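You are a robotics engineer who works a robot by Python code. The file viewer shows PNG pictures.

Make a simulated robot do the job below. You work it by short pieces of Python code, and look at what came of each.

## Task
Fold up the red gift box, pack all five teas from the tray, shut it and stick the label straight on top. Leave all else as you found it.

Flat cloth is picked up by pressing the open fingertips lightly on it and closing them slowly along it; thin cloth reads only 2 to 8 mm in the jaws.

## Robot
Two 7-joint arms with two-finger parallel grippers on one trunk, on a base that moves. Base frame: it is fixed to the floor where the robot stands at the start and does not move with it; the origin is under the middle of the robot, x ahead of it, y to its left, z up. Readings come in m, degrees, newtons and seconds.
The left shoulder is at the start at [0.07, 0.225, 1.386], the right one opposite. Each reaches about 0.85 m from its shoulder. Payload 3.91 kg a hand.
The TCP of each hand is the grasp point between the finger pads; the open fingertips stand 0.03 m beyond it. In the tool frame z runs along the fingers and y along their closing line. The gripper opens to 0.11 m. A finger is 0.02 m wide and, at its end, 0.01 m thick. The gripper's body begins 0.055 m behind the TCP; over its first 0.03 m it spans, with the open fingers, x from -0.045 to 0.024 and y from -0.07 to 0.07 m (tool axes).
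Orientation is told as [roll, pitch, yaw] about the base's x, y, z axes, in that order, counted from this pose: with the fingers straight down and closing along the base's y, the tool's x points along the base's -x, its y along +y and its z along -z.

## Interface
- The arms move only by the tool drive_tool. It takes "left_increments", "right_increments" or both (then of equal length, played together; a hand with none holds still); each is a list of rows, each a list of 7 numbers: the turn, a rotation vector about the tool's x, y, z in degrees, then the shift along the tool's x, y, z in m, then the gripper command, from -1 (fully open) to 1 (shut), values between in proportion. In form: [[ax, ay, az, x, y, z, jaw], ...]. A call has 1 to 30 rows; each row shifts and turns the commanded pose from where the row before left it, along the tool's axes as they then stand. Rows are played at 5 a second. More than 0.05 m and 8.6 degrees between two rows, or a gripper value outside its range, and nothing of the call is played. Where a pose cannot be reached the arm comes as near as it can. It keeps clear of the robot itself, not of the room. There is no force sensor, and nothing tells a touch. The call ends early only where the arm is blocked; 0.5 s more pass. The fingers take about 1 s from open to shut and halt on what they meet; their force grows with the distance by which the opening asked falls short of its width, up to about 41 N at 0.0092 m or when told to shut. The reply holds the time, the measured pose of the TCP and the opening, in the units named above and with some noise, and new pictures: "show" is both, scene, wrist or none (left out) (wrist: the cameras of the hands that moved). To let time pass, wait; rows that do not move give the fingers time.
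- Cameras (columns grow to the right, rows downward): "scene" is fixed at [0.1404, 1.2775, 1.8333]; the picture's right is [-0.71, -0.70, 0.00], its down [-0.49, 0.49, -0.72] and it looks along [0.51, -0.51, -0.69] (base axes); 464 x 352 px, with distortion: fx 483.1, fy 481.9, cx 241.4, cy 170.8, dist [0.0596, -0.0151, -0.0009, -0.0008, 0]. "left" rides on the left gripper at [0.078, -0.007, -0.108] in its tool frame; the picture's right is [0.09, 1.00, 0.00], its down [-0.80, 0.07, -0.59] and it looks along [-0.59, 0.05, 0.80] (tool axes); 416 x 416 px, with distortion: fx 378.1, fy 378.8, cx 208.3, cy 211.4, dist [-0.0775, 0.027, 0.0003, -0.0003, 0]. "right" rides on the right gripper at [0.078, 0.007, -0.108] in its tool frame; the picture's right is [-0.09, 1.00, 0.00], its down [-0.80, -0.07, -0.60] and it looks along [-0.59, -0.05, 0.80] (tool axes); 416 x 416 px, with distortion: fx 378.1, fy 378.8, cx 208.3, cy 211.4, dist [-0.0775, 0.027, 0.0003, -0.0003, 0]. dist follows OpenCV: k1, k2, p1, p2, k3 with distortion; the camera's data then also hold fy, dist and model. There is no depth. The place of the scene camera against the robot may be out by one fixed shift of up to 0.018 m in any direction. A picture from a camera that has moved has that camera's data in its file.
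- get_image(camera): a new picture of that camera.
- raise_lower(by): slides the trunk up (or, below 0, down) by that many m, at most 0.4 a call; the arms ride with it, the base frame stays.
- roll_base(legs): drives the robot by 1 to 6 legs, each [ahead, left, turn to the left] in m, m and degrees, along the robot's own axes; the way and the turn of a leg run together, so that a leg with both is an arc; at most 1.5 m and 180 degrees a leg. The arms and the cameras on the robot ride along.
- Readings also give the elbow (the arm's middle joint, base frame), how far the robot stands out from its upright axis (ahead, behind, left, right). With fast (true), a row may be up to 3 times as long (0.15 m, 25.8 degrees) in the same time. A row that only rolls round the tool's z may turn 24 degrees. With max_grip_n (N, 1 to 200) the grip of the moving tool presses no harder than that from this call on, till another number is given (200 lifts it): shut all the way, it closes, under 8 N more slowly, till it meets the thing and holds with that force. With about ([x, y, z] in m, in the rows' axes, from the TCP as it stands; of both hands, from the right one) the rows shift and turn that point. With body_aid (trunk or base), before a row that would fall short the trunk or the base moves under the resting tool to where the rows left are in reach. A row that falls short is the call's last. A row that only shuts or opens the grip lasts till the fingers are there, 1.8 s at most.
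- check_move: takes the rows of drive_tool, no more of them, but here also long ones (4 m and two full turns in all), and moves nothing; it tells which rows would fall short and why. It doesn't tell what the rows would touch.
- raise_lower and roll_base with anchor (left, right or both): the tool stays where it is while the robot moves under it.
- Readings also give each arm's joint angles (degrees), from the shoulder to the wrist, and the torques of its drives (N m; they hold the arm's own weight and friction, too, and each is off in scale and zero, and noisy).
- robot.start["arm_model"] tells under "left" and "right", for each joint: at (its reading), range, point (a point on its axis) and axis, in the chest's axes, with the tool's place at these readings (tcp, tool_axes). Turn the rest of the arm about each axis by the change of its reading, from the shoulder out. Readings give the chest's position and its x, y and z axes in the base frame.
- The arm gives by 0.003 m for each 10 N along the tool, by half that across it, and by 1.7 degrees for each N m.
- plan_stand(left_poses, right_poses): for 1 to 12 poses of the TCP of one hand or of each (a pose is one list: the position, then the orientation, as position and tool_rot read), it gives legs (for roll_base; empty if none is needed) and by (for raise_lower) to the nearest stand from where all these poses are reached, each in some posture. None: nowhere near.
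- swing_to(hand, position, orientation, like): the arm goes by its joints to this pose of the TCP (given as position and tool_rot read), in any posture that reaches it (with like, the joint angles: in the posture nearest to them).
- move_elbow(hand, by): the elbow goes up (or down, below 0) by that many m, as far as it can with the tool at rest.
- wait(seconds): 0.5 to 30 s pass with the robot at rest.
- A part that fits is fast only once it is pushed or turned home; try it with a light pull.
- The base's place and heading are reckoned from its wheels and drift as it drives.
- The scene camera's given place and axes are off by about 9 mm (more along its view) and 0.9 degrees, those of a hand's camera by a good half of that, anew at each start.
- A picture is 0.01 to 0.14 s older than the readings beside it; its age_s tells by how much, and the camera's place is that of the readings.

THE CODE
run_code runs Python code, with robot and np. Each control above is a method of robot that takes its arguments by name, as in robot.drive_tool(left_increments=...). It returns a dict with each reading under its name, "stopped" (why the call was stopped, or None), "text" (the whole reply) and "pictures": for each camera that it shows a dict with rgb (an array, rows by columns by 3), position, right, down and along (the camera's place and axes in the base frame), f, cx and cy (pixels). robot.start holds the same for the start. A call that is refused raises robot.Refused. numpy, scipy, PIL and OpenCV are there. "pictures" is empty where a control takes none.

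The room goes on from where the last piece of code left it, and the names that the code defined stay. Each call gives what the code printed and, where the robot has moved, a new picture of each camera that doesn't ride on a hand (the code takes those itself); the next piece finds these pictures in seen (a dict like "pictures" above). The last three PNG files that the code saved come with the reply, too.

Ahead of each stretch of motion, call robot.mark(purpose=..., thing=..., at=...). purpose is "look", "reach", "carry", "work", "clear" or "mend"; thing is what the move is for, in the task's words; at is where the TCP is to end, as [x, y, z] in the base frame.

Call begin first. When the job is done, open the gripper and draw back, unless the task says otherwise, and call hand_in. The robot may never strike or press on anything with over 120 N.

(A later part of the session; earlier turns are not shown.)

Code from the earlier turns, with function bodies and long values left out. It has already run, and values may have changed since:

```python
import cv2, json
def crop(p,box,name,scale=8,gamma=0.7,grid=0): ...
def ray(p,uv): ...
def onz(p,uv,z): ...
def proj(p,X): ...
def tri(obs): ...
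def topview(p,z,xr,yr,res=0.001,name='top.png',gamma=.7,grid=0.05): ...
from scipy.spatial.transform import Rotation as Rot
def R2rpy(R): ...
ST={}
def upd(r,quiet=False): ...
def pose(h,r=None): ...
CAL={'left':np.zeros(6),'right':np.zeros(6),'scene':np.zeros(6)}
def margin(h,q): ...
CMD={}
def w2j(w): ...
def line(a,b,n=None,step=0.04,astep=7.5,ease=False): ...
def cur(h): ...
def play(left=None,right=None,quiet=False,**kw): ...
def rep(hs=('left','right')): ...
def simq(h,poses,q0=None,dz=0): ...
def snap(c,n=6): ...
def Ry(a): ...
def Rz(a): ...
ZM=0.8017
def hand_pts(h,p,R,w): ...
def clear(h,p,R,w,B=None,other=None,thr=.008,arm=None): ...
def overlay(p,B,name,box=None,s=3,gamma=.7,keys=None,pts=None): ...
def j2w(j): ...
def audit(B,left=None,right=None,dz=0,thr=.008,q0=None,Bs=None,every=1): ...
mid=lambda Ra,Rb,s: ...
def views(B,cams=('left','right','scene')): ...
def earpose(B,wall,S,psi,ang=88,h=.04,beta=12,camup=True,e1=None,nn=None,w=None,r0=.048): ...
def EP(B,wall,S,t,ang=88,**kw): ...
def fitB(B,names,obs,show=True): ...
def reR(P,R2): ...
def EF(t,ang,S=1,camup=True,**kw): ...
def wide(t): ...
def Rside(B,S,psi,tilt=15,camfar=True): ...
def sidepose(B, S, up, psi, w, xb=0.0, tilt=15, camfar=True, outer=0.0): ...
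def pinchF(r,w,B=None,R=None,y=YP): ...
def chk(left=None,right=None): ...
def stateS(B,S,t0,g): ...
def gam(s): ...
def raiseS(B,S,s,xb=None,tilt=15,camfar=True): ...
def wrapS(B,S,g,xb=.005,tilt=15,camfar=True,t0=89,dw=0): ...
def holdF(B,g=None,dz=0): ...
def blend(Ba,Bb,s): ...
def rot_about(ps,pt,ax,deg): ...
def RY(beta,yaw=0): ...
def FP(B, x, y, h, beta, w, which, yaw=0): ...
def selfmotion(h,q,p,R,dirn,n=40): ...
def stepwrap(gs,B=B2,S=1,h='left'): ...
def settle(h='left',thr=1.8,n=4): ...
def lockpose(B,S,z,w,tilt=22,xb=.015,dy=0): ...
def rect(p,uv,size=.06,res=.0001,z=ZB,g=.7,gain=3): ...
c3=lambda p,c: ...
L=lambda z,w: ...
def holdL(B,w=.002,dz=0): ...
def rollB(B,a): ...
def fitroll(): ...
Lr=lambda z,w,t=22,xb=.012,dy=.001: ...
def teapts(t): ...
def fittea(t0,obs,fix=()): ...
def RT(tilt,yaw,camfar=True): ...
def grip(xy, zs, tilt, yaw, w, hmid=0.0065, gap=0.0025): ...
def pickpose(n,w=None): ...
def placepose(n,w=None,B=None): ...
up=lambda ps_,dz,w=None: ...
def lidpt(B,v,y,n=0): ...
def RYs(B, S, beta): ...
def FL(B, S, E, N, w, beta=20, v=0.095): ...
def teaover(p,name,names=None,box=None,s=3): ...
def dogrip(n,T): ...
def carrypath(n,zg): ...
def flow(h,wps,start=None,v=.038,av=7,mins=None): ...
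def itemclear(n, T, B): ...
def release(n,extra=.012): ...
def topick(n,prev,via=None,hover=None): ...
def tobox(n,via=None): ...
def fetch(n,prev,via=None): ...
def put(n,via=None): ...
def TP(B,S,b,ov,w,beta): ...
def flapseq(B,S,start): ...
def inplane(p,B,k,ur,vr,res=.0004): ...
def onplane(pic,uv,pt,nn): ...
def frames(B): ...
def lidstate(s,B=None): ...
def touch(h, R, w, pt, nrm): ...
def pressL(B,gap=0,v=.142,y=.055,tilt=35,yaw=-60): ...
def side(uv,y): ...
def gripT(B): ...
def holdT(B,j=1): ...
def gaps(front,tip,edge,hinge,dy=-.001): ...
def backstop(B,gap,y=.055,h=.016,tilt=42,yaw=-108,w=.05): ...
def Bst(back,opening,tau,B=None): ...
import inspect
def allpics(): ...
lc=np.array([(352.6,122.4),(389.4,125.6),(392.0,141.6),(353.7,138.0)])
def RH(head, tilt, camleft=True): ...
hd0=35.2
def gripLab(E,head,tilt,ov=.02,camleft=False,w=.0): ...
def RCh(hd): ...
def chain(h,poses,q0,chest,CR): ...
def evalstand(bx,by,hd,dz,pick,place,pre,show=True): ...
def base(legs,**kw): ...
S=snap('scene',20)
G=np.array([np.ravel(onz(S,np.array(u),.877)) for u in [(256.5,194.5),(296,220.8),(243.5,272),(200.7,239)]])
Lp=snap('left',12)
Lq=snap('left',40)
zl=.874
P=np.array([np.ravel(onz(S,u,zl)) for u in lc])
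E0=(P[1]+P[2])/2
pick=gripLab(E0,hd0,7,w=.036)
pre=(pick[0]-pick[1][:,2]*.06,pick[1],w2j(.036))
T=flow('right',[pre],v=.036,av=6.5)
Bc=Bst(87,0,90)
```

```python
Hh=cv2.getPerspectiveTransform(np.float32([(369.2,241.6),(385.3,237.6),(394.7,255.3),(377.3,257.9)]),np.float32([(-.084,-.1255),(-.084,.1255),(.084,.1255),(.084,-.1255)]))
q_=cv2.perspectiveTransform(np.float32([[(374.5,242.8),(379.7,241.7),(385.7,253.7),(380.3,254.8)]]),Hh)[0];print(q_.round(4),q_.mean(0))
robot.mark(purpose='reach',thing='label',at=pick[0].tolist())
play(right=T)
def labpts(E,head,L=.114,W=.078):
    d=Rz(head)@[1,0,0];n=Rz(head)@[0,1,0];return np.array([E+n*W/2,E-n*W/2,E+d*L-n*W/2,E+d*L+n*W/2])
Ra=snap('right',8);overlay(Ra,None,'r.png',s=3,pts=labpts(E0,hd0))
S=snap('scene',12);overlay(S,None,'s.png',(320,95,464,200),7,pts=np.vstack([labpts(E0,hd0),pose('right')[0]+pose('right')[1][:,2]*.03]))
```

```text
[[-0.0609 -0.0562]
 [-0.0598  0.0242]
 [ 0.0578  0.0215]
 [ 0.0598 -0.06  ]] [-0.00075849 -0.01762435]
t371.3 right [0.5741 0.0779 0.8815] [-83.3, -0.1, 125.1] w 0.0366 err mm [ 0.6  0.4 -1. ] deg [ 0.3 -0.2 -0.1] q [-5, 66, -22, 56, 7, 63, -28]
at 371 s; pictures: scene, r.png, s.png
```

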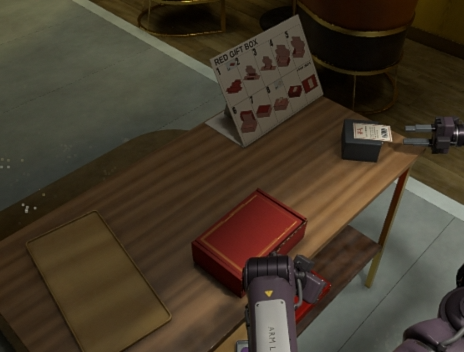

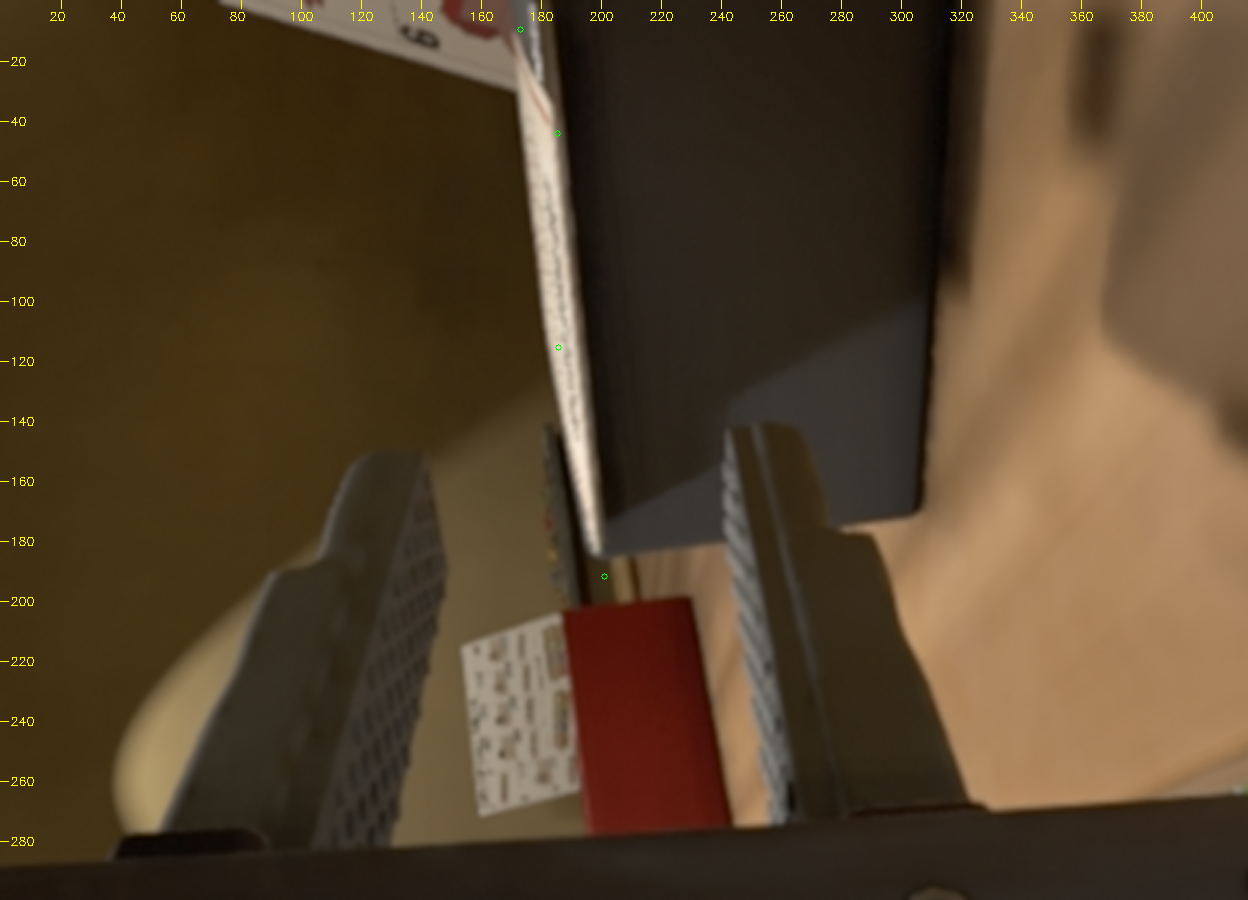

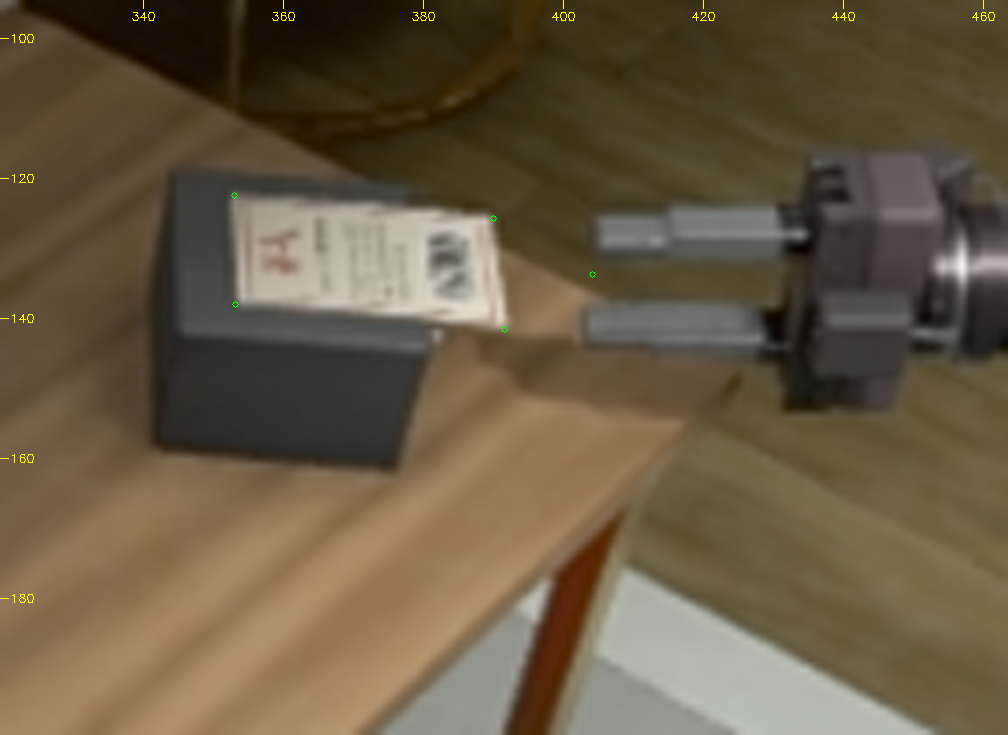

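```python
Ra=snap('right',24)
crop(Ra,(150,0,230,100),'a.png',10,gamma=.8,grid=10)
crop(Ra,(140,150,250,280),'b.png',8,gamma=.8,grid=10)
print(Ra['position'],ray(Ra,np.array([175.,238.])), CAL)
```

```text
[ 0.53003628 -0.04607653  0.88320966] [0.26298817 0.96394002 0.04070458] {'left': array([ 0.00051622,  0.00364443, -0.00092295, -0.00041981,  0.00051182,
       -0.0031588 ]), 'right': array([ 4.17965971e-03, -1.37839189e-05,  3.59791428e-03,  3.08499760e-03,
        1.26395398e-02, -4.18065822e-03]), 'scene': array([ 0.00139239, -0.00295335,  0.01018776,  0.00153371,  0.00321887,
        0.00893936])}
at 371 s; pictures: a.png, b.png
```

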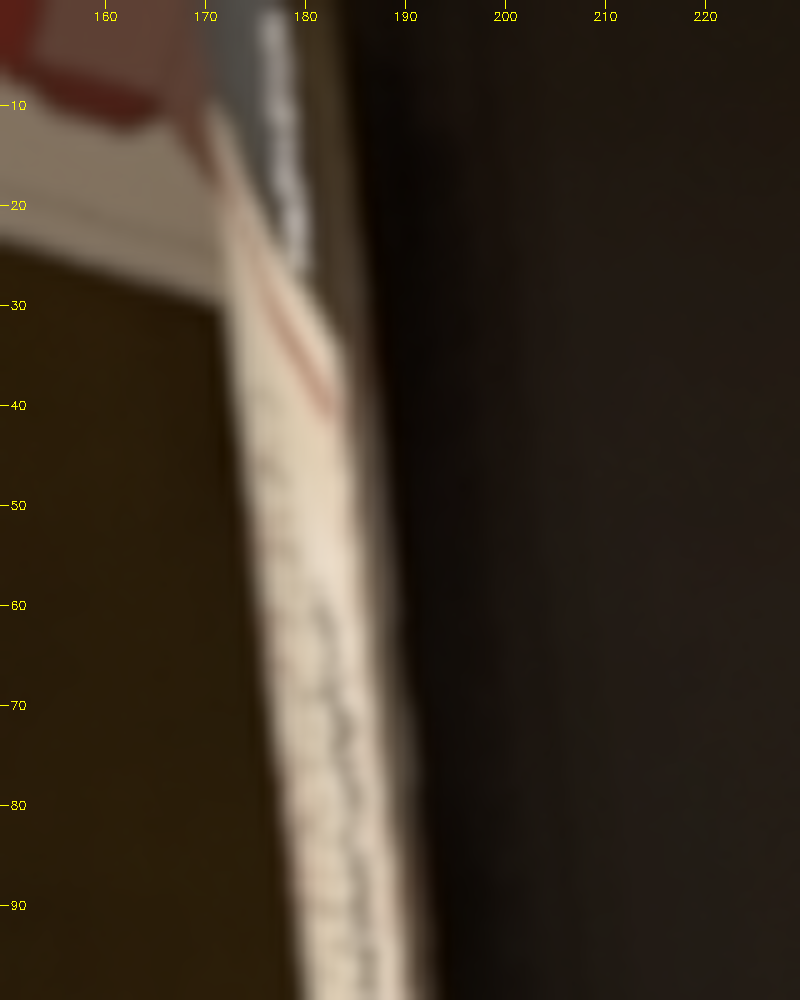

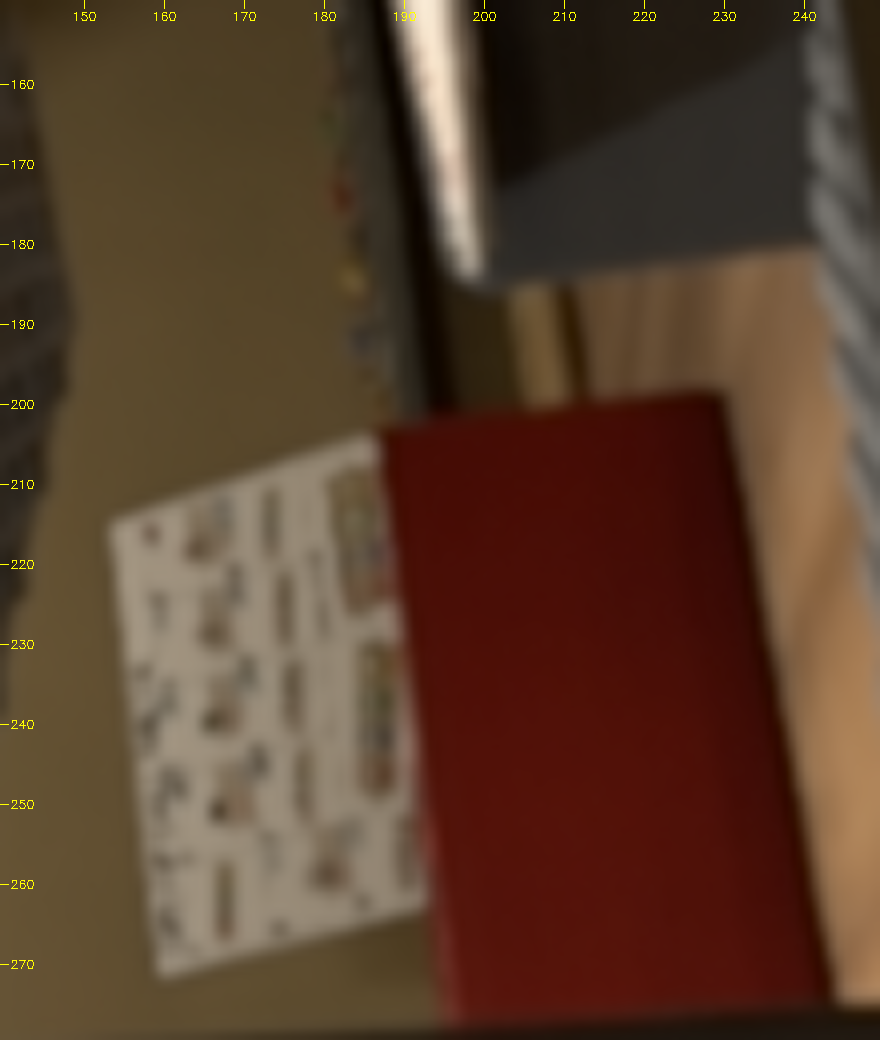

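```python
PX=[]
for ur,us in (((170.5,9.5),lc[0]),((183.7,34.5),lc[1]),((198.5,184.5),lc[2]),((200,186),(381,144.6)),((306,170.5),(376,161.6))):
    X,e=tri([(Ra,np.array(ur)),(S,np.array(us))]);print(X.round(4),np.round(e,4));PX.append(X)
p,R=pose('right')
# check of the right camera on its own fingertips
w=ST['right_gripper_width']
tips=np.array([p+R@np.array([x,y,.03]) for x in(.01,-.01) for y in(-w/2,w/2)])
print(proj(Ra,tips).round(1))
print(proj(S,tips).round(1))
print(((np.array(PX)-p)@R).round(4))
```

```text
[0.7464 0.1526 0.8752] [0.0006 0.0006]
[0.6555 0.084  0.8733] [0.0012 0.0012]
[0.6088 0.1458 0.8735] [0.0022 0.0022]
[0.6238 0.181  0.8723] [0.0004 0.0004]
[0.6253 0.1813 0.8012] [0. 0.]
[[145.2 145.8]
 [236.9 139. ]
 [153.2 187.9]
 [238.4 181.9]]
[[404.5 126.9]
 [403.2 136.2]
 [405.  130.9]
 [403.7 140.3]]
[[ 3.800e-02 -1.530e-02  1.834e-01]
 [ 4.180e-02 -1.000e-04  7.060e-02]
 [-3.560e-02  1.000e-04  6.790e-02]
 [-5.580e-02 -2.400e-03  1.004e-01]
 [-5.500e-02  6.800e-02  1.100e-01]]
at 371 s; pictures: none, as the robot has not moved
```

```python
d0=Rz(hd0)@[1,0,0]
E0=(PX[1]+PX[2])/2+.0015*d0;print(E0)
Rk=RH(hd0,3,False)
pick=(E0+d0*(.02-.03)+[0,0,.003],Rk,w2j(.022))
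T=flow('right',[pick],mins=[4])
print(pick[0],[clear('right',t[0],t[1],j2w(t[2]),thr=.02) for t in T[-1:]])
robot.mark(purpose='reach',thing='label',at=pick[0].tolist())
play(right=T)
Rb=snap('right',12);overlay(Rb,None,'r.png',s=3,pts=labpts(E0,hd0))
S=snap('scene',12);overlay(S,None,'s.png',(320,95,464,200),7,pts=np.vstack([labpts(E0,hd0),pose('right')[0]+pose('right')[1][:,2]*.03]))
```

```text
[0.63337918 0.11577321 0.8734094 ]
[0.62520773 0.11000889 0.8764094 ] [[(-10, 'f-', 'labelblock'), (-8, 'f+', 'labelblock'), (13, 'palm', 'table'), (15, 'f-2', 'labelblock'), (17, 'f+2', 'labelblock')]]
t372.8 right [0.6227 0.1111 0.8766] [-87.1, -0.2, 125.3] w 0.0225 err mm [-2.5  1.1  0.2] deg [0.2 0.  0.1] q [9, 60, -30, 51, 3, 62, -32]
at 373 s; pictures: scene, r.png, s.png
```

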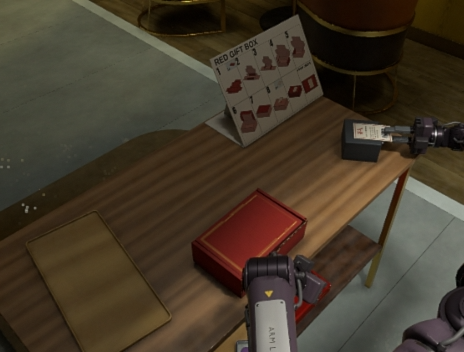

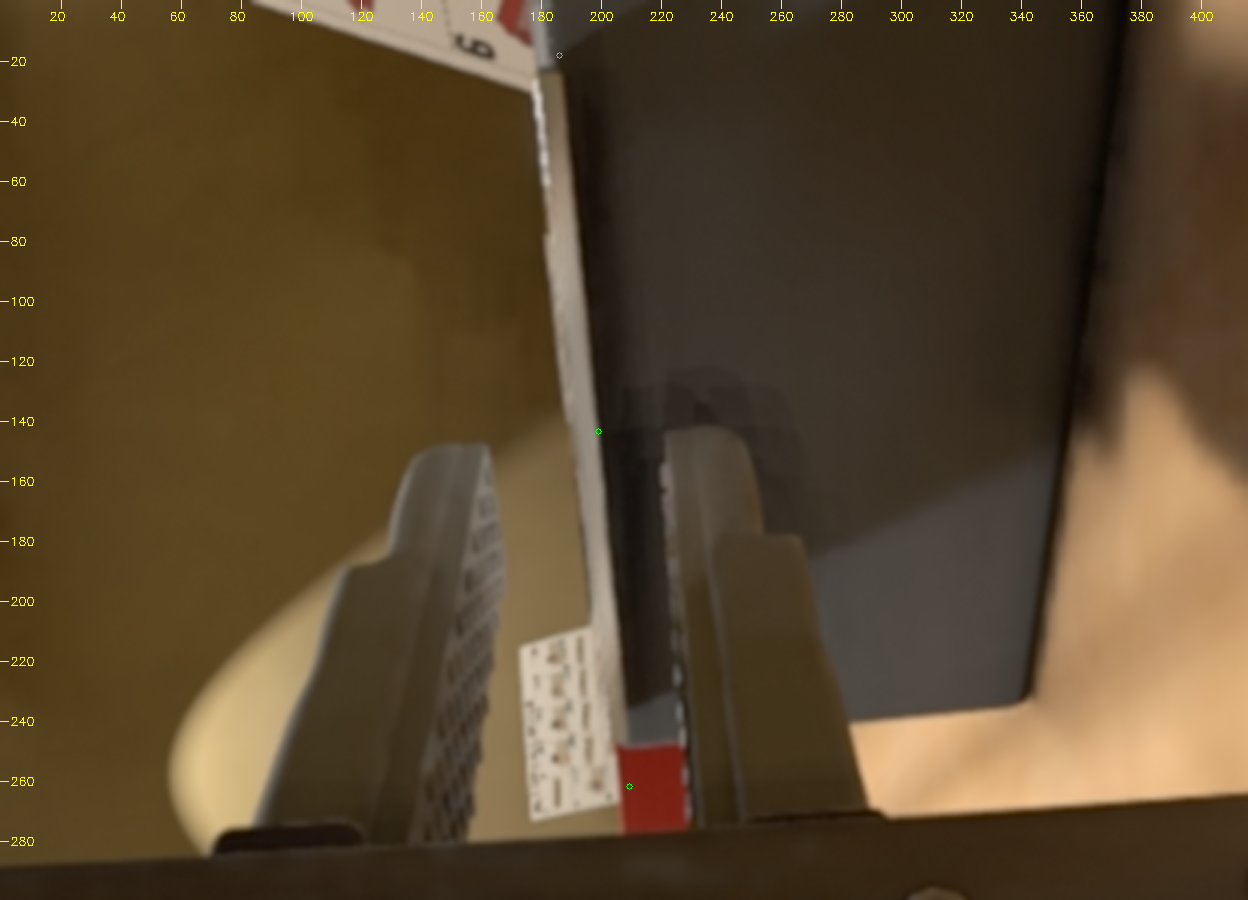

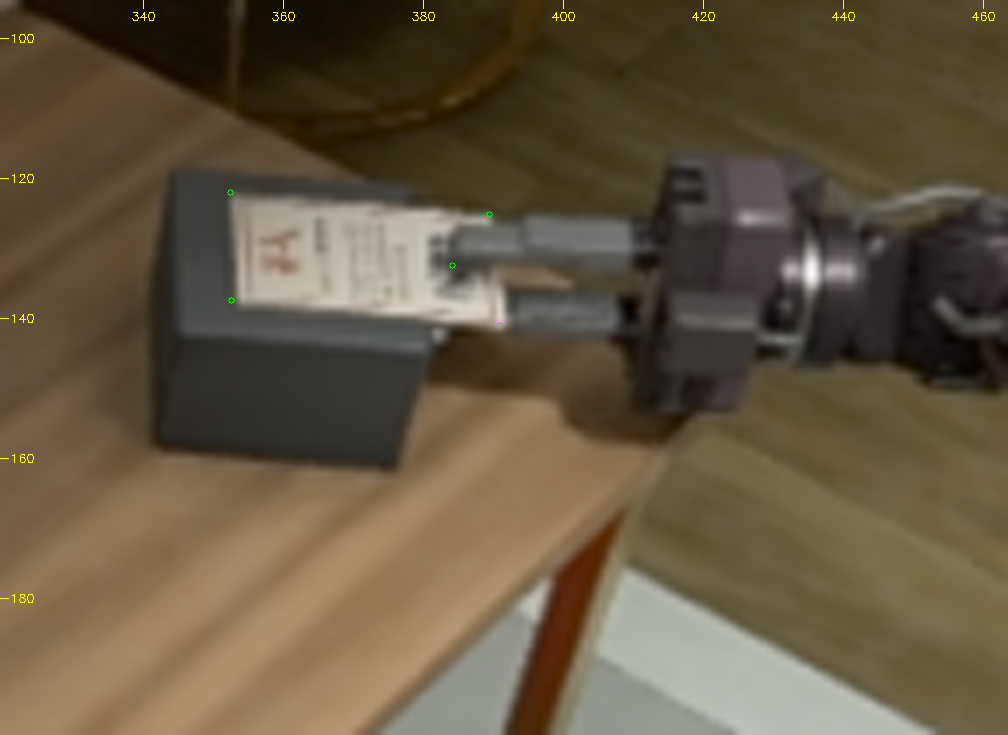

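```python
p,R,j=cur('right')
play(right=[(p,R,1)])
Rc_=snap('right',12);overlay(Rc_,None,'r.png',s=3,pts=labpts(E0,hd0))
S=snap('scene',12);overlay(S,None,'s.png',(320,95,464,200),7,pts=np.vstack([labpts(E0,hd0),pose('right')[0]+pose('right')[1][:,2]*.03]))
print(ST['right_joint torques'])
```

```text
t373.5 right [0.6239 0.1101 0.8777] [-87.2, -0.1, 125.4] w 0.0003 err mm [-1.3  0.1  1.3] deg [ 0.2 -0.1  0.2] q [10, 60, -30, 51, 3, 62, -32]
[6.9, 13.71, 6.12, 1.21, 0.88, 0.09, 0.08]
at 374 s; pictures: scene, r.png, s.png
```

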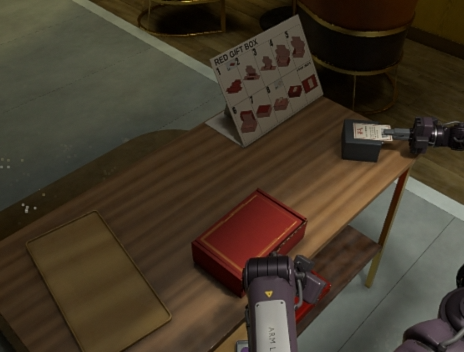

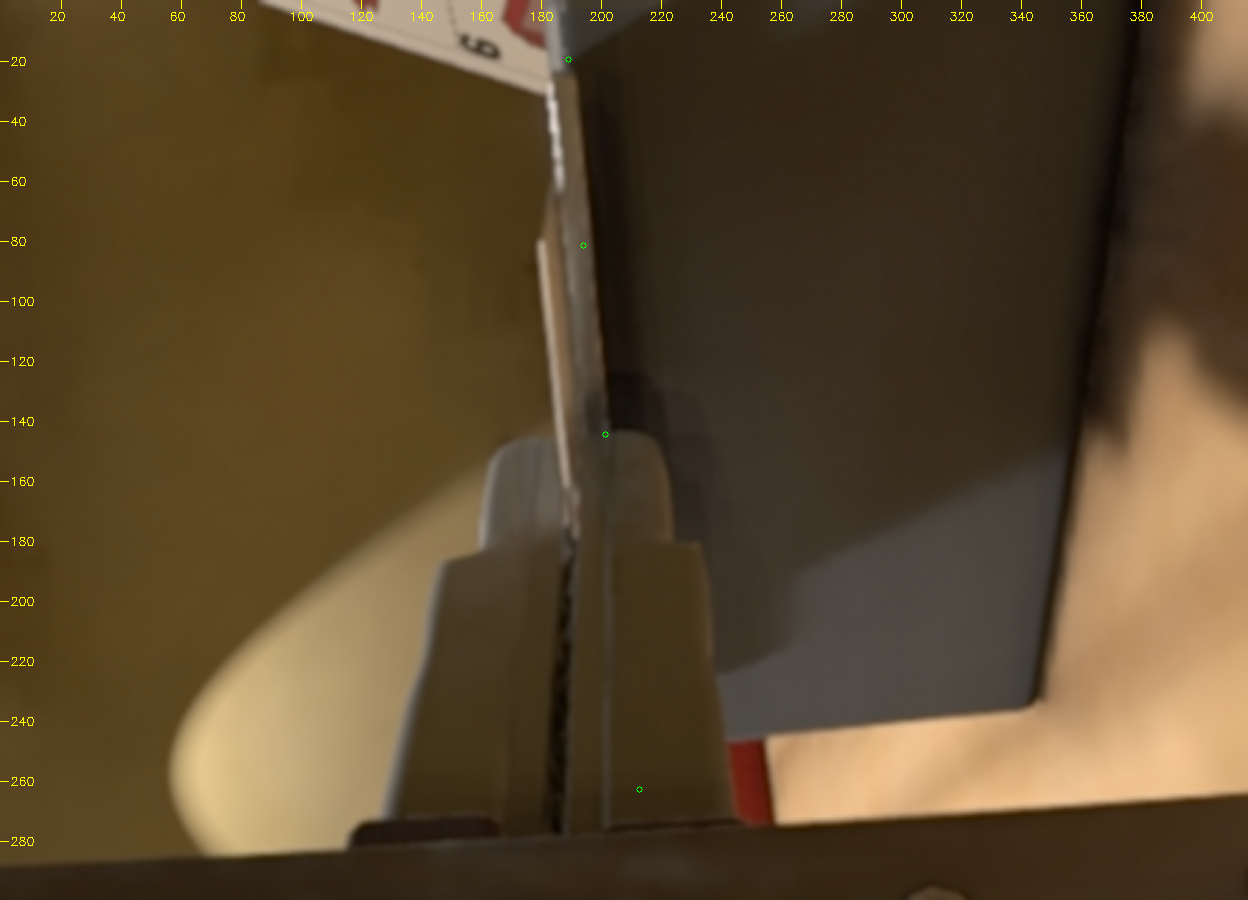

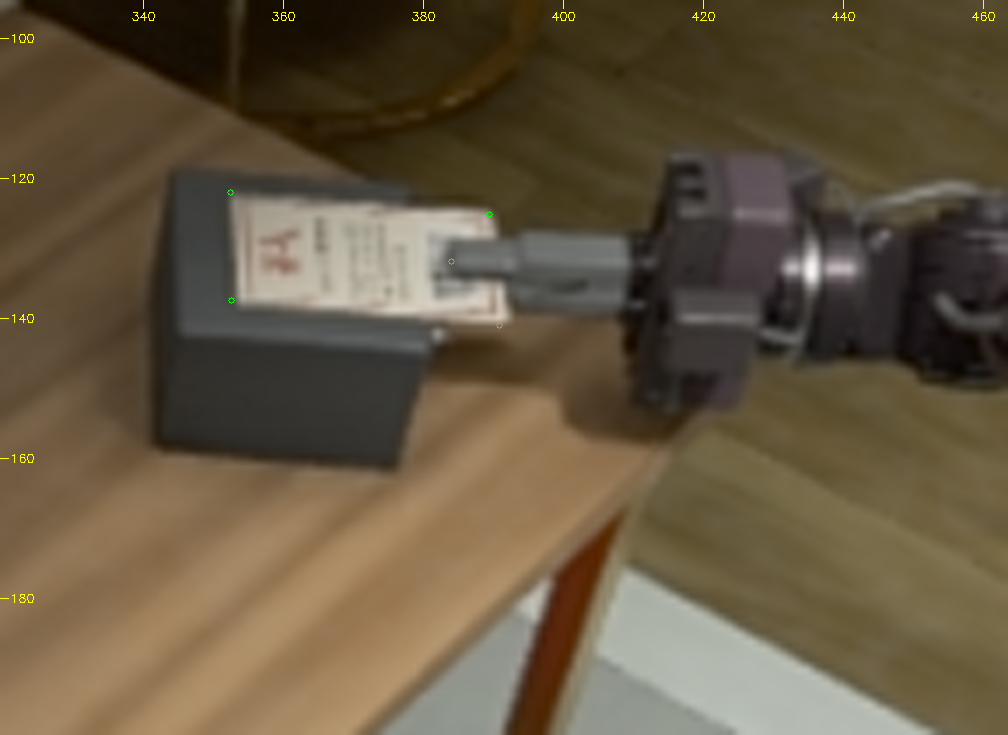

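```python
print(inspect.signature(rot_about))
p,R,j=cur('right');n0=Rz(hd0)@[0,1,0]
F0=E0+d0*.114
T=[]
for a,dz in ((2.5,0),(5,0),(7.5,.0005),(10,.002),(11,.006),(11,.013)):
    Q=Rot.from_rotvec(n0*np.radians(a)).as_matrix()
    T.append((F0+Q@(p-F0)+[0,0,dz],Q@R,1))
print([t[0].round(4) for t in T],R2rpy(T[-1][1]))
robot.mark(purpose='work',thing='label',at=T[-1][0].tolist())
play(right=T)
Rd=snap('right',12);overlay(Rd,None,'r.png',s=3)
S=snap('scene',12);overlay(S,None,'s.png',(320,95,464,200),7,pts=np.vstack([labpts(E0,hd0),pose('right')[0]+pose('right')[1][:,2]*.03]))
print(ST['right_joint torques'])
```

```text
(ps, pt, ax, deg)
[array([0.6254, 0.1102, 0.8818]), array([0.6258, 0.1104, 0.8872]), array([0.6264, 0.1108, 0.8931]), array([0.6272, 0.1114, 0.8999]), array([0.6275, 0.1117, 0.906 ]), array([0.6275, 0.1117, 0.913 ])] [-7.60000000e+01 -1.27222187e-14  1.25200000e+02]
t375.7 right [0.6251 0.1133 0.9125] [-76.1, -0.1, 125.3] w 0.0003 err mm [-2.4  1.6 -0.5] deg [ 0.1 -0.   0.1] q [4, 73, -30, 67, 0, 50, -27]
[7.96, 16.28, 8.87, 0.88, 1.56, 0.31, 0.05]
at 376 s; pictures: scene, r.png, s.png
```

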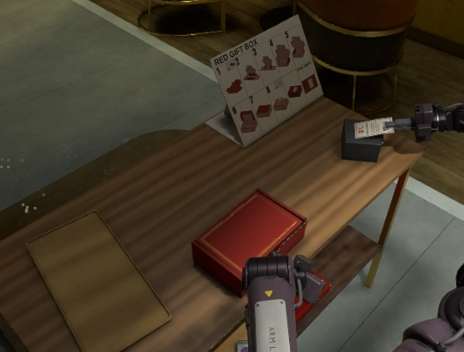

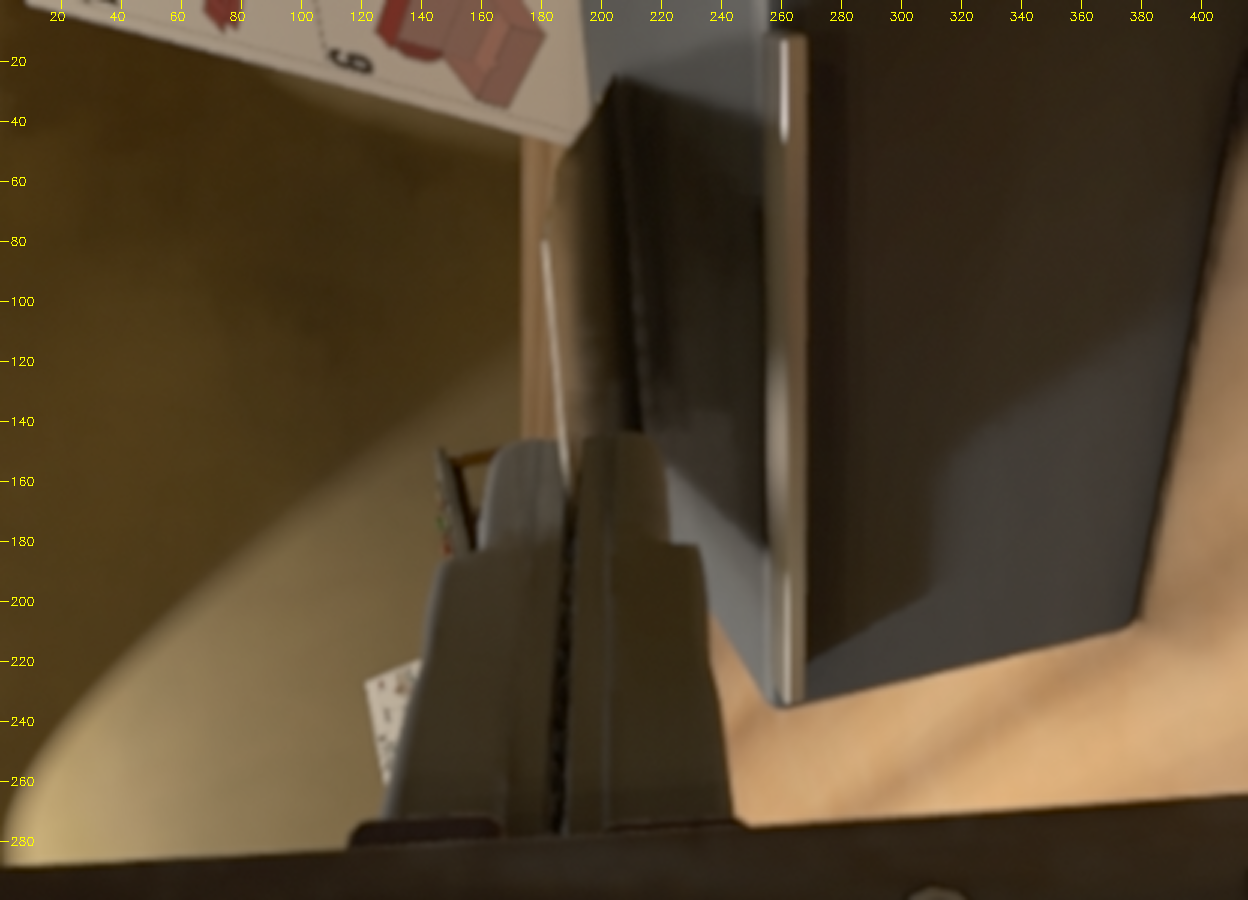

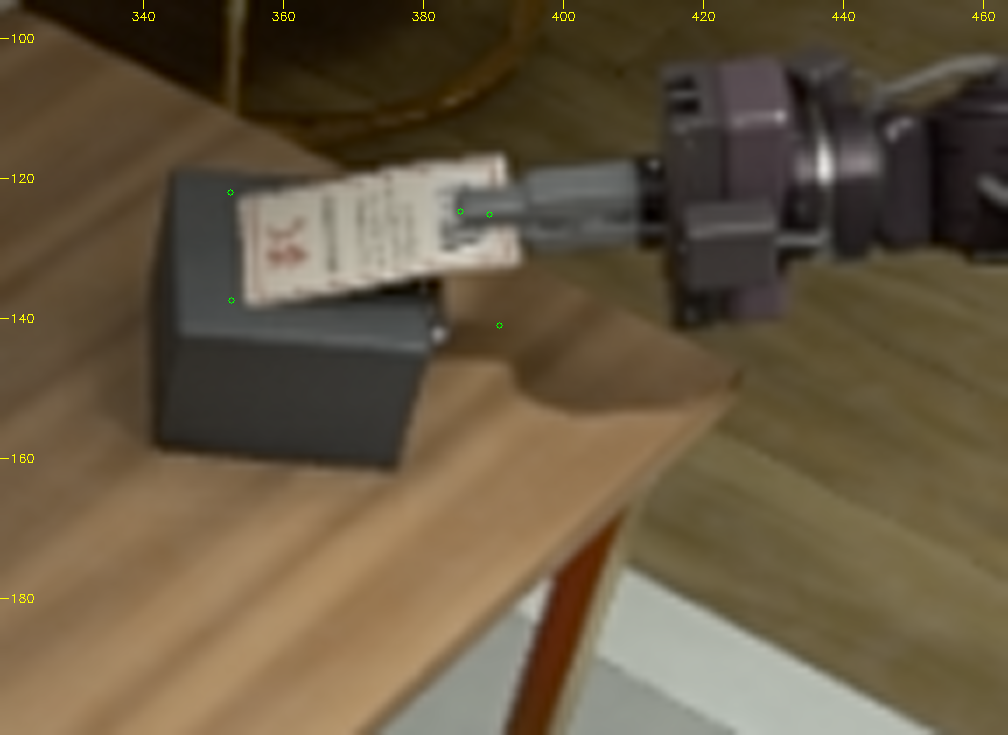

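```python
p,R,j=cur('right')
T=flow('right',[(p+[0,0,.025],R,1),(p+[-.004,.03,.06],Rz(-2)@R,1)],mins=[2,2])
robot.mark(purpose='carry',thing='label',at=[.61,.68,.90])
play(right=T)
Re=snap('right',12);overlay(Re,None,'r.png',s=3)
Se=snap('scene',16);overlay(Se,None,'s.png',(320,80,464,185),7,pts=[pose('right')[0]+pose('right')[1][:,2]*.03])
Le=snap('left',12);crop(Le,(200,160,416,280),'l.png',5,gamma=.8,grid=10)
```

```text
t377.1 right [0.6232 0.1429 0.9733] [-75.9, -0.2, 123.3] w 0.0003 err mm [-0.3  1.2  0.3] deg [0.1 0.2 0.1] q [-16, 86, -18, 83, 17, 38, -11]
at 377 s; pictures: scene, r.png, s.png, l.png
```

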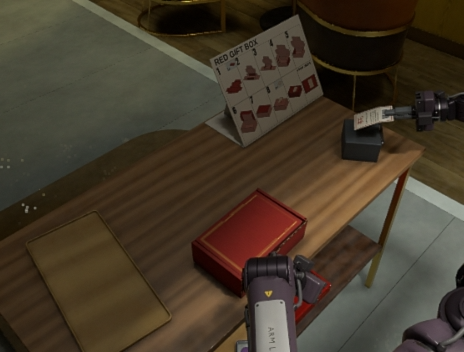

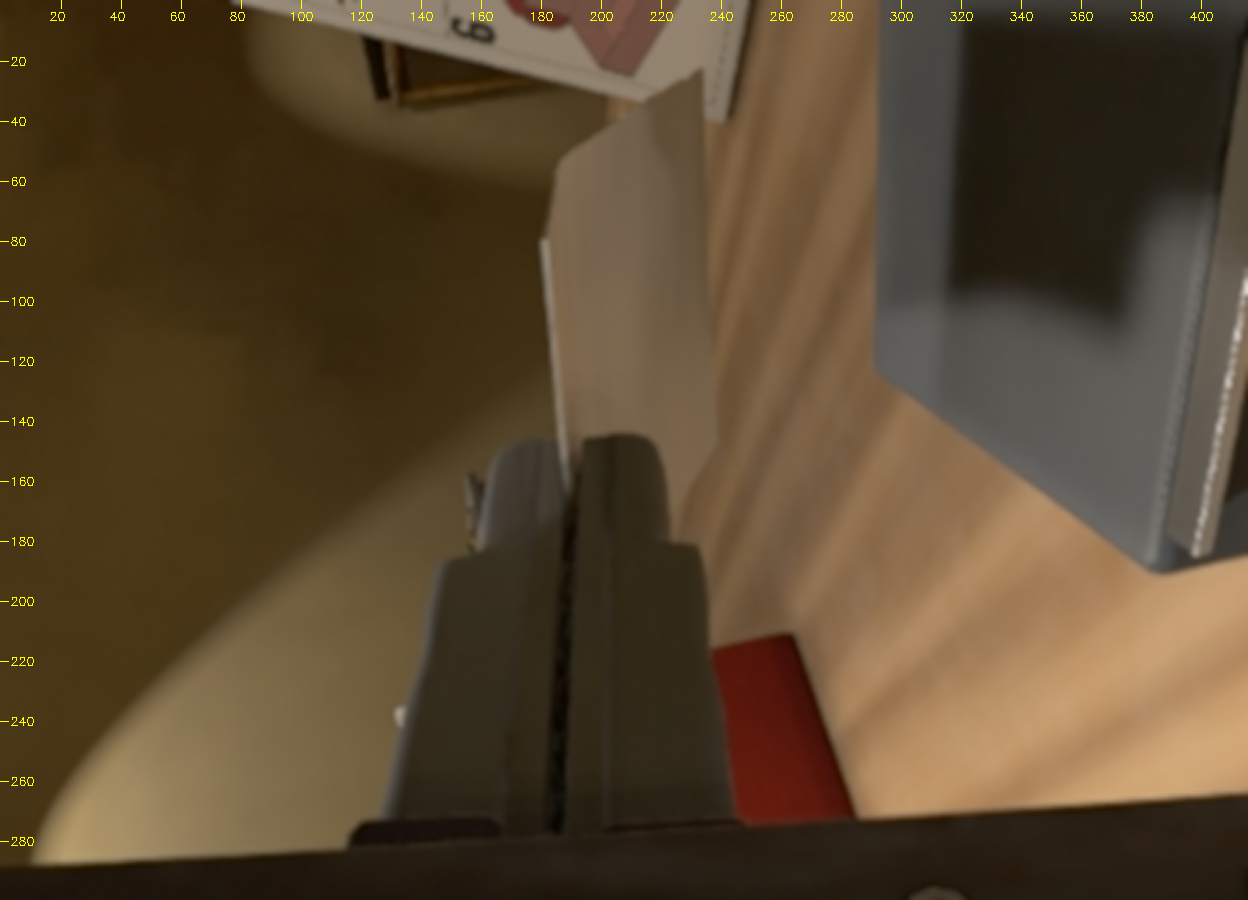

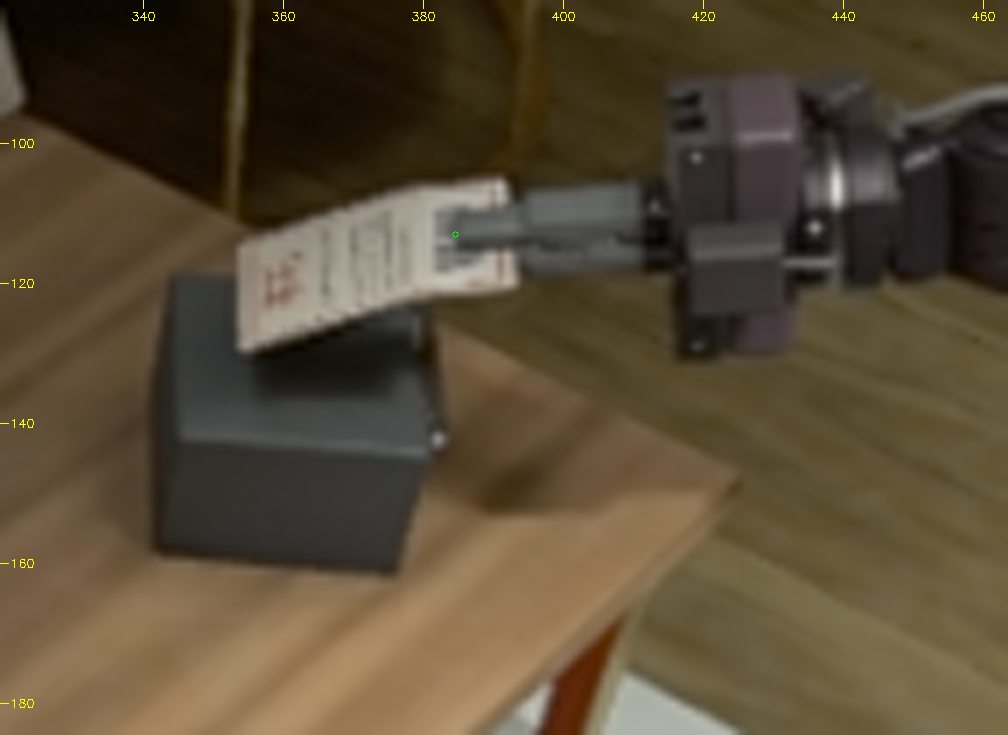

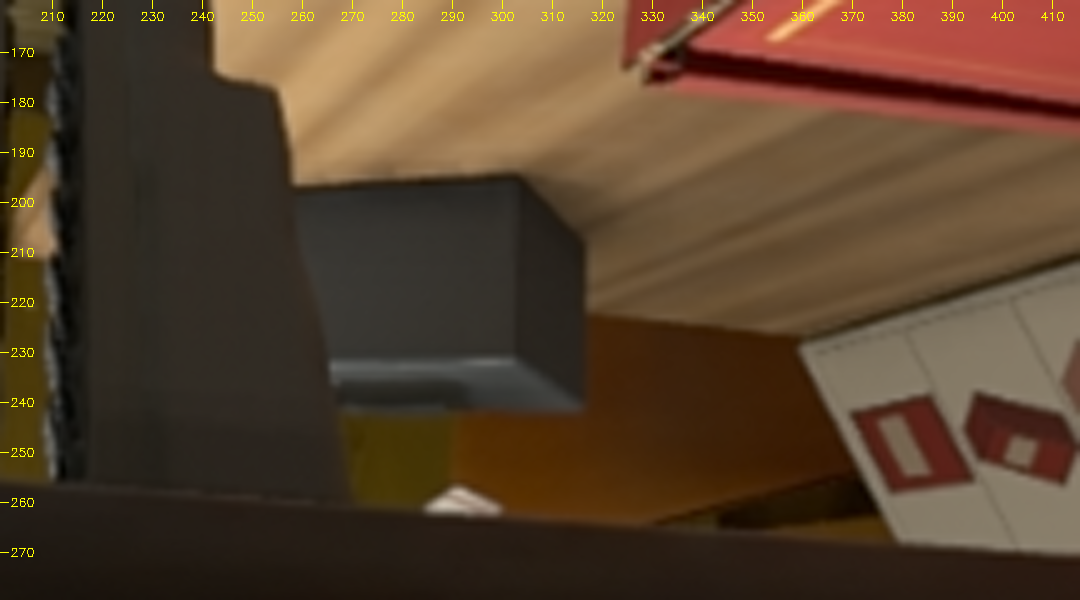

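```python
p,R=pose('right')
for nm,ur,us in (('nearR',(181,79),(391.5,105)),('hingeR',(186,53),(379.5,106)),('farR',(233,22),(353.4,114.6)),('farL',(238.5,146),(354,130.3))):
    X,e=tri([(Re,np.array(ur)-[0,3.5]),(Se,np.array(us))]);print(nm,X.round(4),((X-p)@R).round(4),np.round(e,4))
X=onplane(Se,np.array((393.6,120.8)),p,R[:,1]);print('nearL',((np.ravel(X)-p)@R).round(4))
X=onplane(Se,np.array((391.5,105)),p,R[:,1]);print('nearR',((np.ravel(X)-p)@R).round(4))
print(R.round(3))
# lid frame by line fits in the scene picture
tv=topview(Se,.877,(.57,.79),(.55,.85),res=.0003,name='top.png',grid=.02)
```

```text
nearR [0.6541 0.1119 0.9684] [0.0429 0.0024 0.0097] [0.0015 0.0015]
hingeR [0.6817 0.1301 0.9602] [0.0429 0.0023 0.0438] [0.0012 0.0012]
farR [0.739  0.1712 0.9199] [0.0401 0.0243 0.1219] [0.0005 0.0005]
farL [0.695  0.2324 0.9196] [-0.0352  0.0256  0.1189] [0.0019 0.0019]
nearL [-0.0415  0.      0.0059]
nearR [0.0368 0.     0.0095]
[[ 0.549 -0.205  0.81 ]
 [-0.836 -0.131  0.533]
 [-0.003 -0.97  -0.244]]
at 377 s; pictures: top.png
```

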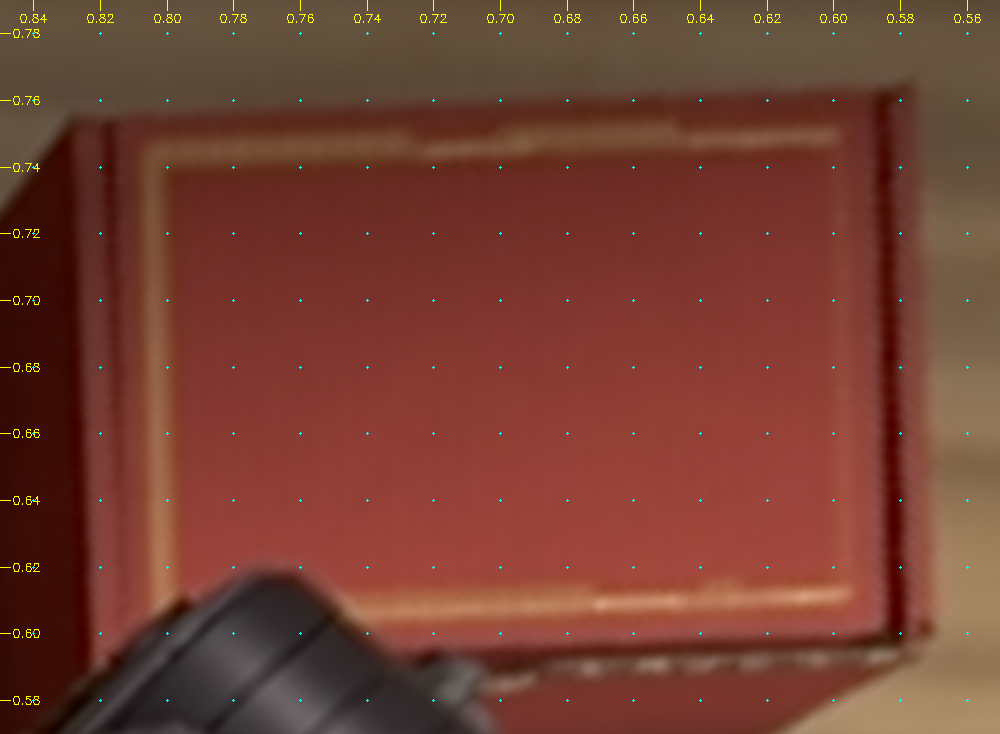

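```python
yawB=1.8;dB=Rz(yawB)@[1,0,0];nB=Rz(yawB)@[0,1,0];ZL=.8775
CL=np.array([.6765,.700,ZL])-.0176*nB
Bc=dict(Bst(87,0,90),c=np.array([.6745,.700,ZM]),R=Rz(yawB))
fT=np.array([.002,.025,.1205])
def hoverR(gap,head=None,tilt=14,C=None):
    C=CL if C is None else C
    R=RH(yawB if head is None else head,tilt,False);return (C+.057*dB+[0,0,gap]-R@fT,R,1)
def dab(s,gap,tilt=15,w=.034,C=None,far=True):
    C=CL if C is None else C
    R=RT(tilt,yawB,far)
    low=np.array([-.01 if far else .01,0,.03])
    return (C+s*dB+[0,0,gap]-R@low,R,w2j(w))
HR=hoverR(.014);print(HR[0])
for far in (True,False):
  for tilt in (0,10,20):
    SL=dab(.02,.08,tilt,far=far)
    TL=flow('left',[SL],v=.036,av=7)+line(SL,dab(.045,0,tilt,far=far),n=4)+line(dab(.045,0,tilt,far=far),dab(-.045,0,tilt,far=far),n=3)
    o=simq('left',TL)
    print(far,tilt,len(TL),'e%.4f'%max(x[1] for x in o),'m%.0f'%min(margin('left',x[0]) for x in o),o[-8][0].round(),o[-4][0].round(),o[-4][2][3].round(2))
```

```text
[0.623144   0.68271552 0.94490898]
True 0 22 e0.0215 m1 [ 104.   -5. -130.   42.  -71.   39.  -40.] [  91.  -14. -146.   24.  -57.   52.  -35.] [0.43 0.76 1.22]
True 10 22 e0.0000 m15 [ 105.    7. -117.   62.  -68.   17.  -32.] [  92.    1. -115.   44.  -66.   11.  -42.] [0.44 0.83 1.24]
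True 20 23 e0.0000 m16 [ 104.   14. -112.   75.  -66.    0.  -27.] [  91.   11. -108.   62.  -62.   -7.  -37.] [0.44 0.88 1.23]
False 0 21 e0.0206 m1 [  98.   -5. -116.   32.  -82.   27.  129.] [  90.  -15. -146.   22.  -58.   52.  144.] [0.43 0.76 1.22]
False 10 21 e0.0000 m6 [  97.    9. -101.   57.  -78.    4.  140.] [  87.    2. -102.   40.  -72.    1.  130.] [0.44 0.83 1.22]
False 20 20 e0.0000 m7 [ 92.  17. -93.  71. -77. -14. 145.] [ 82.  13. -92.  59. -69. -19. 134.] [0.44 0.89 1.2 ]
at 377 s; pictures: none, as the robot has not moved
```

```python
SL=dab(.03,.085,14)
pl_,Rl_,jl_=cur('left')
TL=flow('left',[SL],v=.03,av=7)
# lift the left early so it clears the box and the right hand
TL=[(t[0]+[0,0,.03*np.sin(np.pi*(i+1)/len(TL))],t[1],t[2]) for i,t in enumerate(TL)]
pr_,Rr_,_=cur('right')
W1=(np.array([.612,.40,.985]),RH(17,14,False),1);W2=(np.array([.618,.645,.975]),RH(3,14,False),1)
TR=flow('right',[W1,W2,HR],v=.034,av=6,mins=[8,8,3])
print(len(TL),len(TR))
print(audit(Bc,left=TL,right=TR,thr=.012))
def hh(a,b):
    A=np.vstack(list(hand_pts('left',a[0],a[1],j2w(a[2])).values()));B_=np.vstack(list(hand_pts('right',b[0],b[1],j2w(b[2])).values()))
    from scipy.spatial import cKDTree
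    return cKDTree(A).query(B_)[0].min()
print([round(hh(TL[min(i,len(TL)-1)],TR[i]),3) for i in range(len(TR))])
print([round(float((t[0]+t[1]@fT)[2]),3) for t in TR])
chk(left=TL,right=TR)
```

```text
16 19
{'left': array([ 105.37640293,    8.48157117, -116.51413471,   64.33938649,
        -66.53484253,   12.29195075,  -30.8988268 ]), 'right': array([ 15.76141519,  -2.32265342, -62.5335628 ,  88.69724079,
        62.18581319, -29.16535773, -91.28697745])}
[np.float64(0.554), np.float64(0.511), np.float64(0.469), np.float64(0.427), np.float64(0.387), np.float64(0.347), np.float64(0.308), np.float64(0.269), np.float64(0.229), np.float64(0.189), np.float64(0.149), np.float64(0.115), np.float64(0.088), np.float64(0.059), np.float64(0.047), np.float64(0.053), np.float64(0.052), np.float64(0.054), np.float64(0.055)]
[0.922, 0.925, 0.927, 0.928, 0.93, 0.931, 0.931, 0.932, 0.931, 0.931, 0.93, 0.929, 0.928, 0.926, 0.924, 0.922, 0.915, 0.904, 0.891]
every row is in reach
at 377 s; pictures: scene
```

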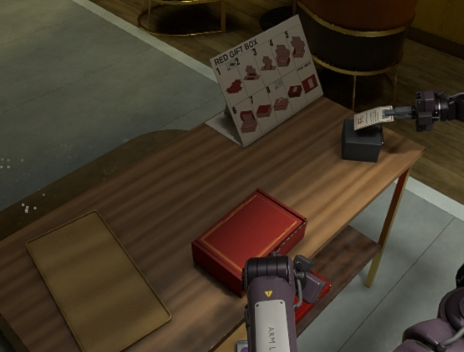

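```python
robot.mark(purpose='carry',thing='label',at=HR[0].tolist())
play(left=TL,right=TR)
tgt=labpts(CL-.057*dB,yawB)
Lh=snap('left',12);overlay(Lh,None,'l.png',s=3,pts=tgt)
Rh=snap('right',12);overlay(Rh,None,'r.png',s=3,pts=tgt)
Sh=snap('scene',16);overlay(Sh,None,'s.png',(180,160,340,310),7,pts=tgt)
```

```text
t382.4 left [0.7093 0.6837 0.993 ] [-0.4, 14.0, -178.1] w 0.0335 err mm [-0.2  0.3 -1. ] deg [0.4 0.  0.2] q [107, 8, -118, 66, -65, 13, -29]
t382.4 right [0.6211 0.6836 0.9456] [-76.0, 0.0, 92.1] w 0.0003 err mm [-2.   0.9  0.7] deg [-0.  -0.   0.3] q [14, -2, -61, 91, 61, -28, -93]
at 382 s; pictures: scene, l.png, r.png, s.png
```

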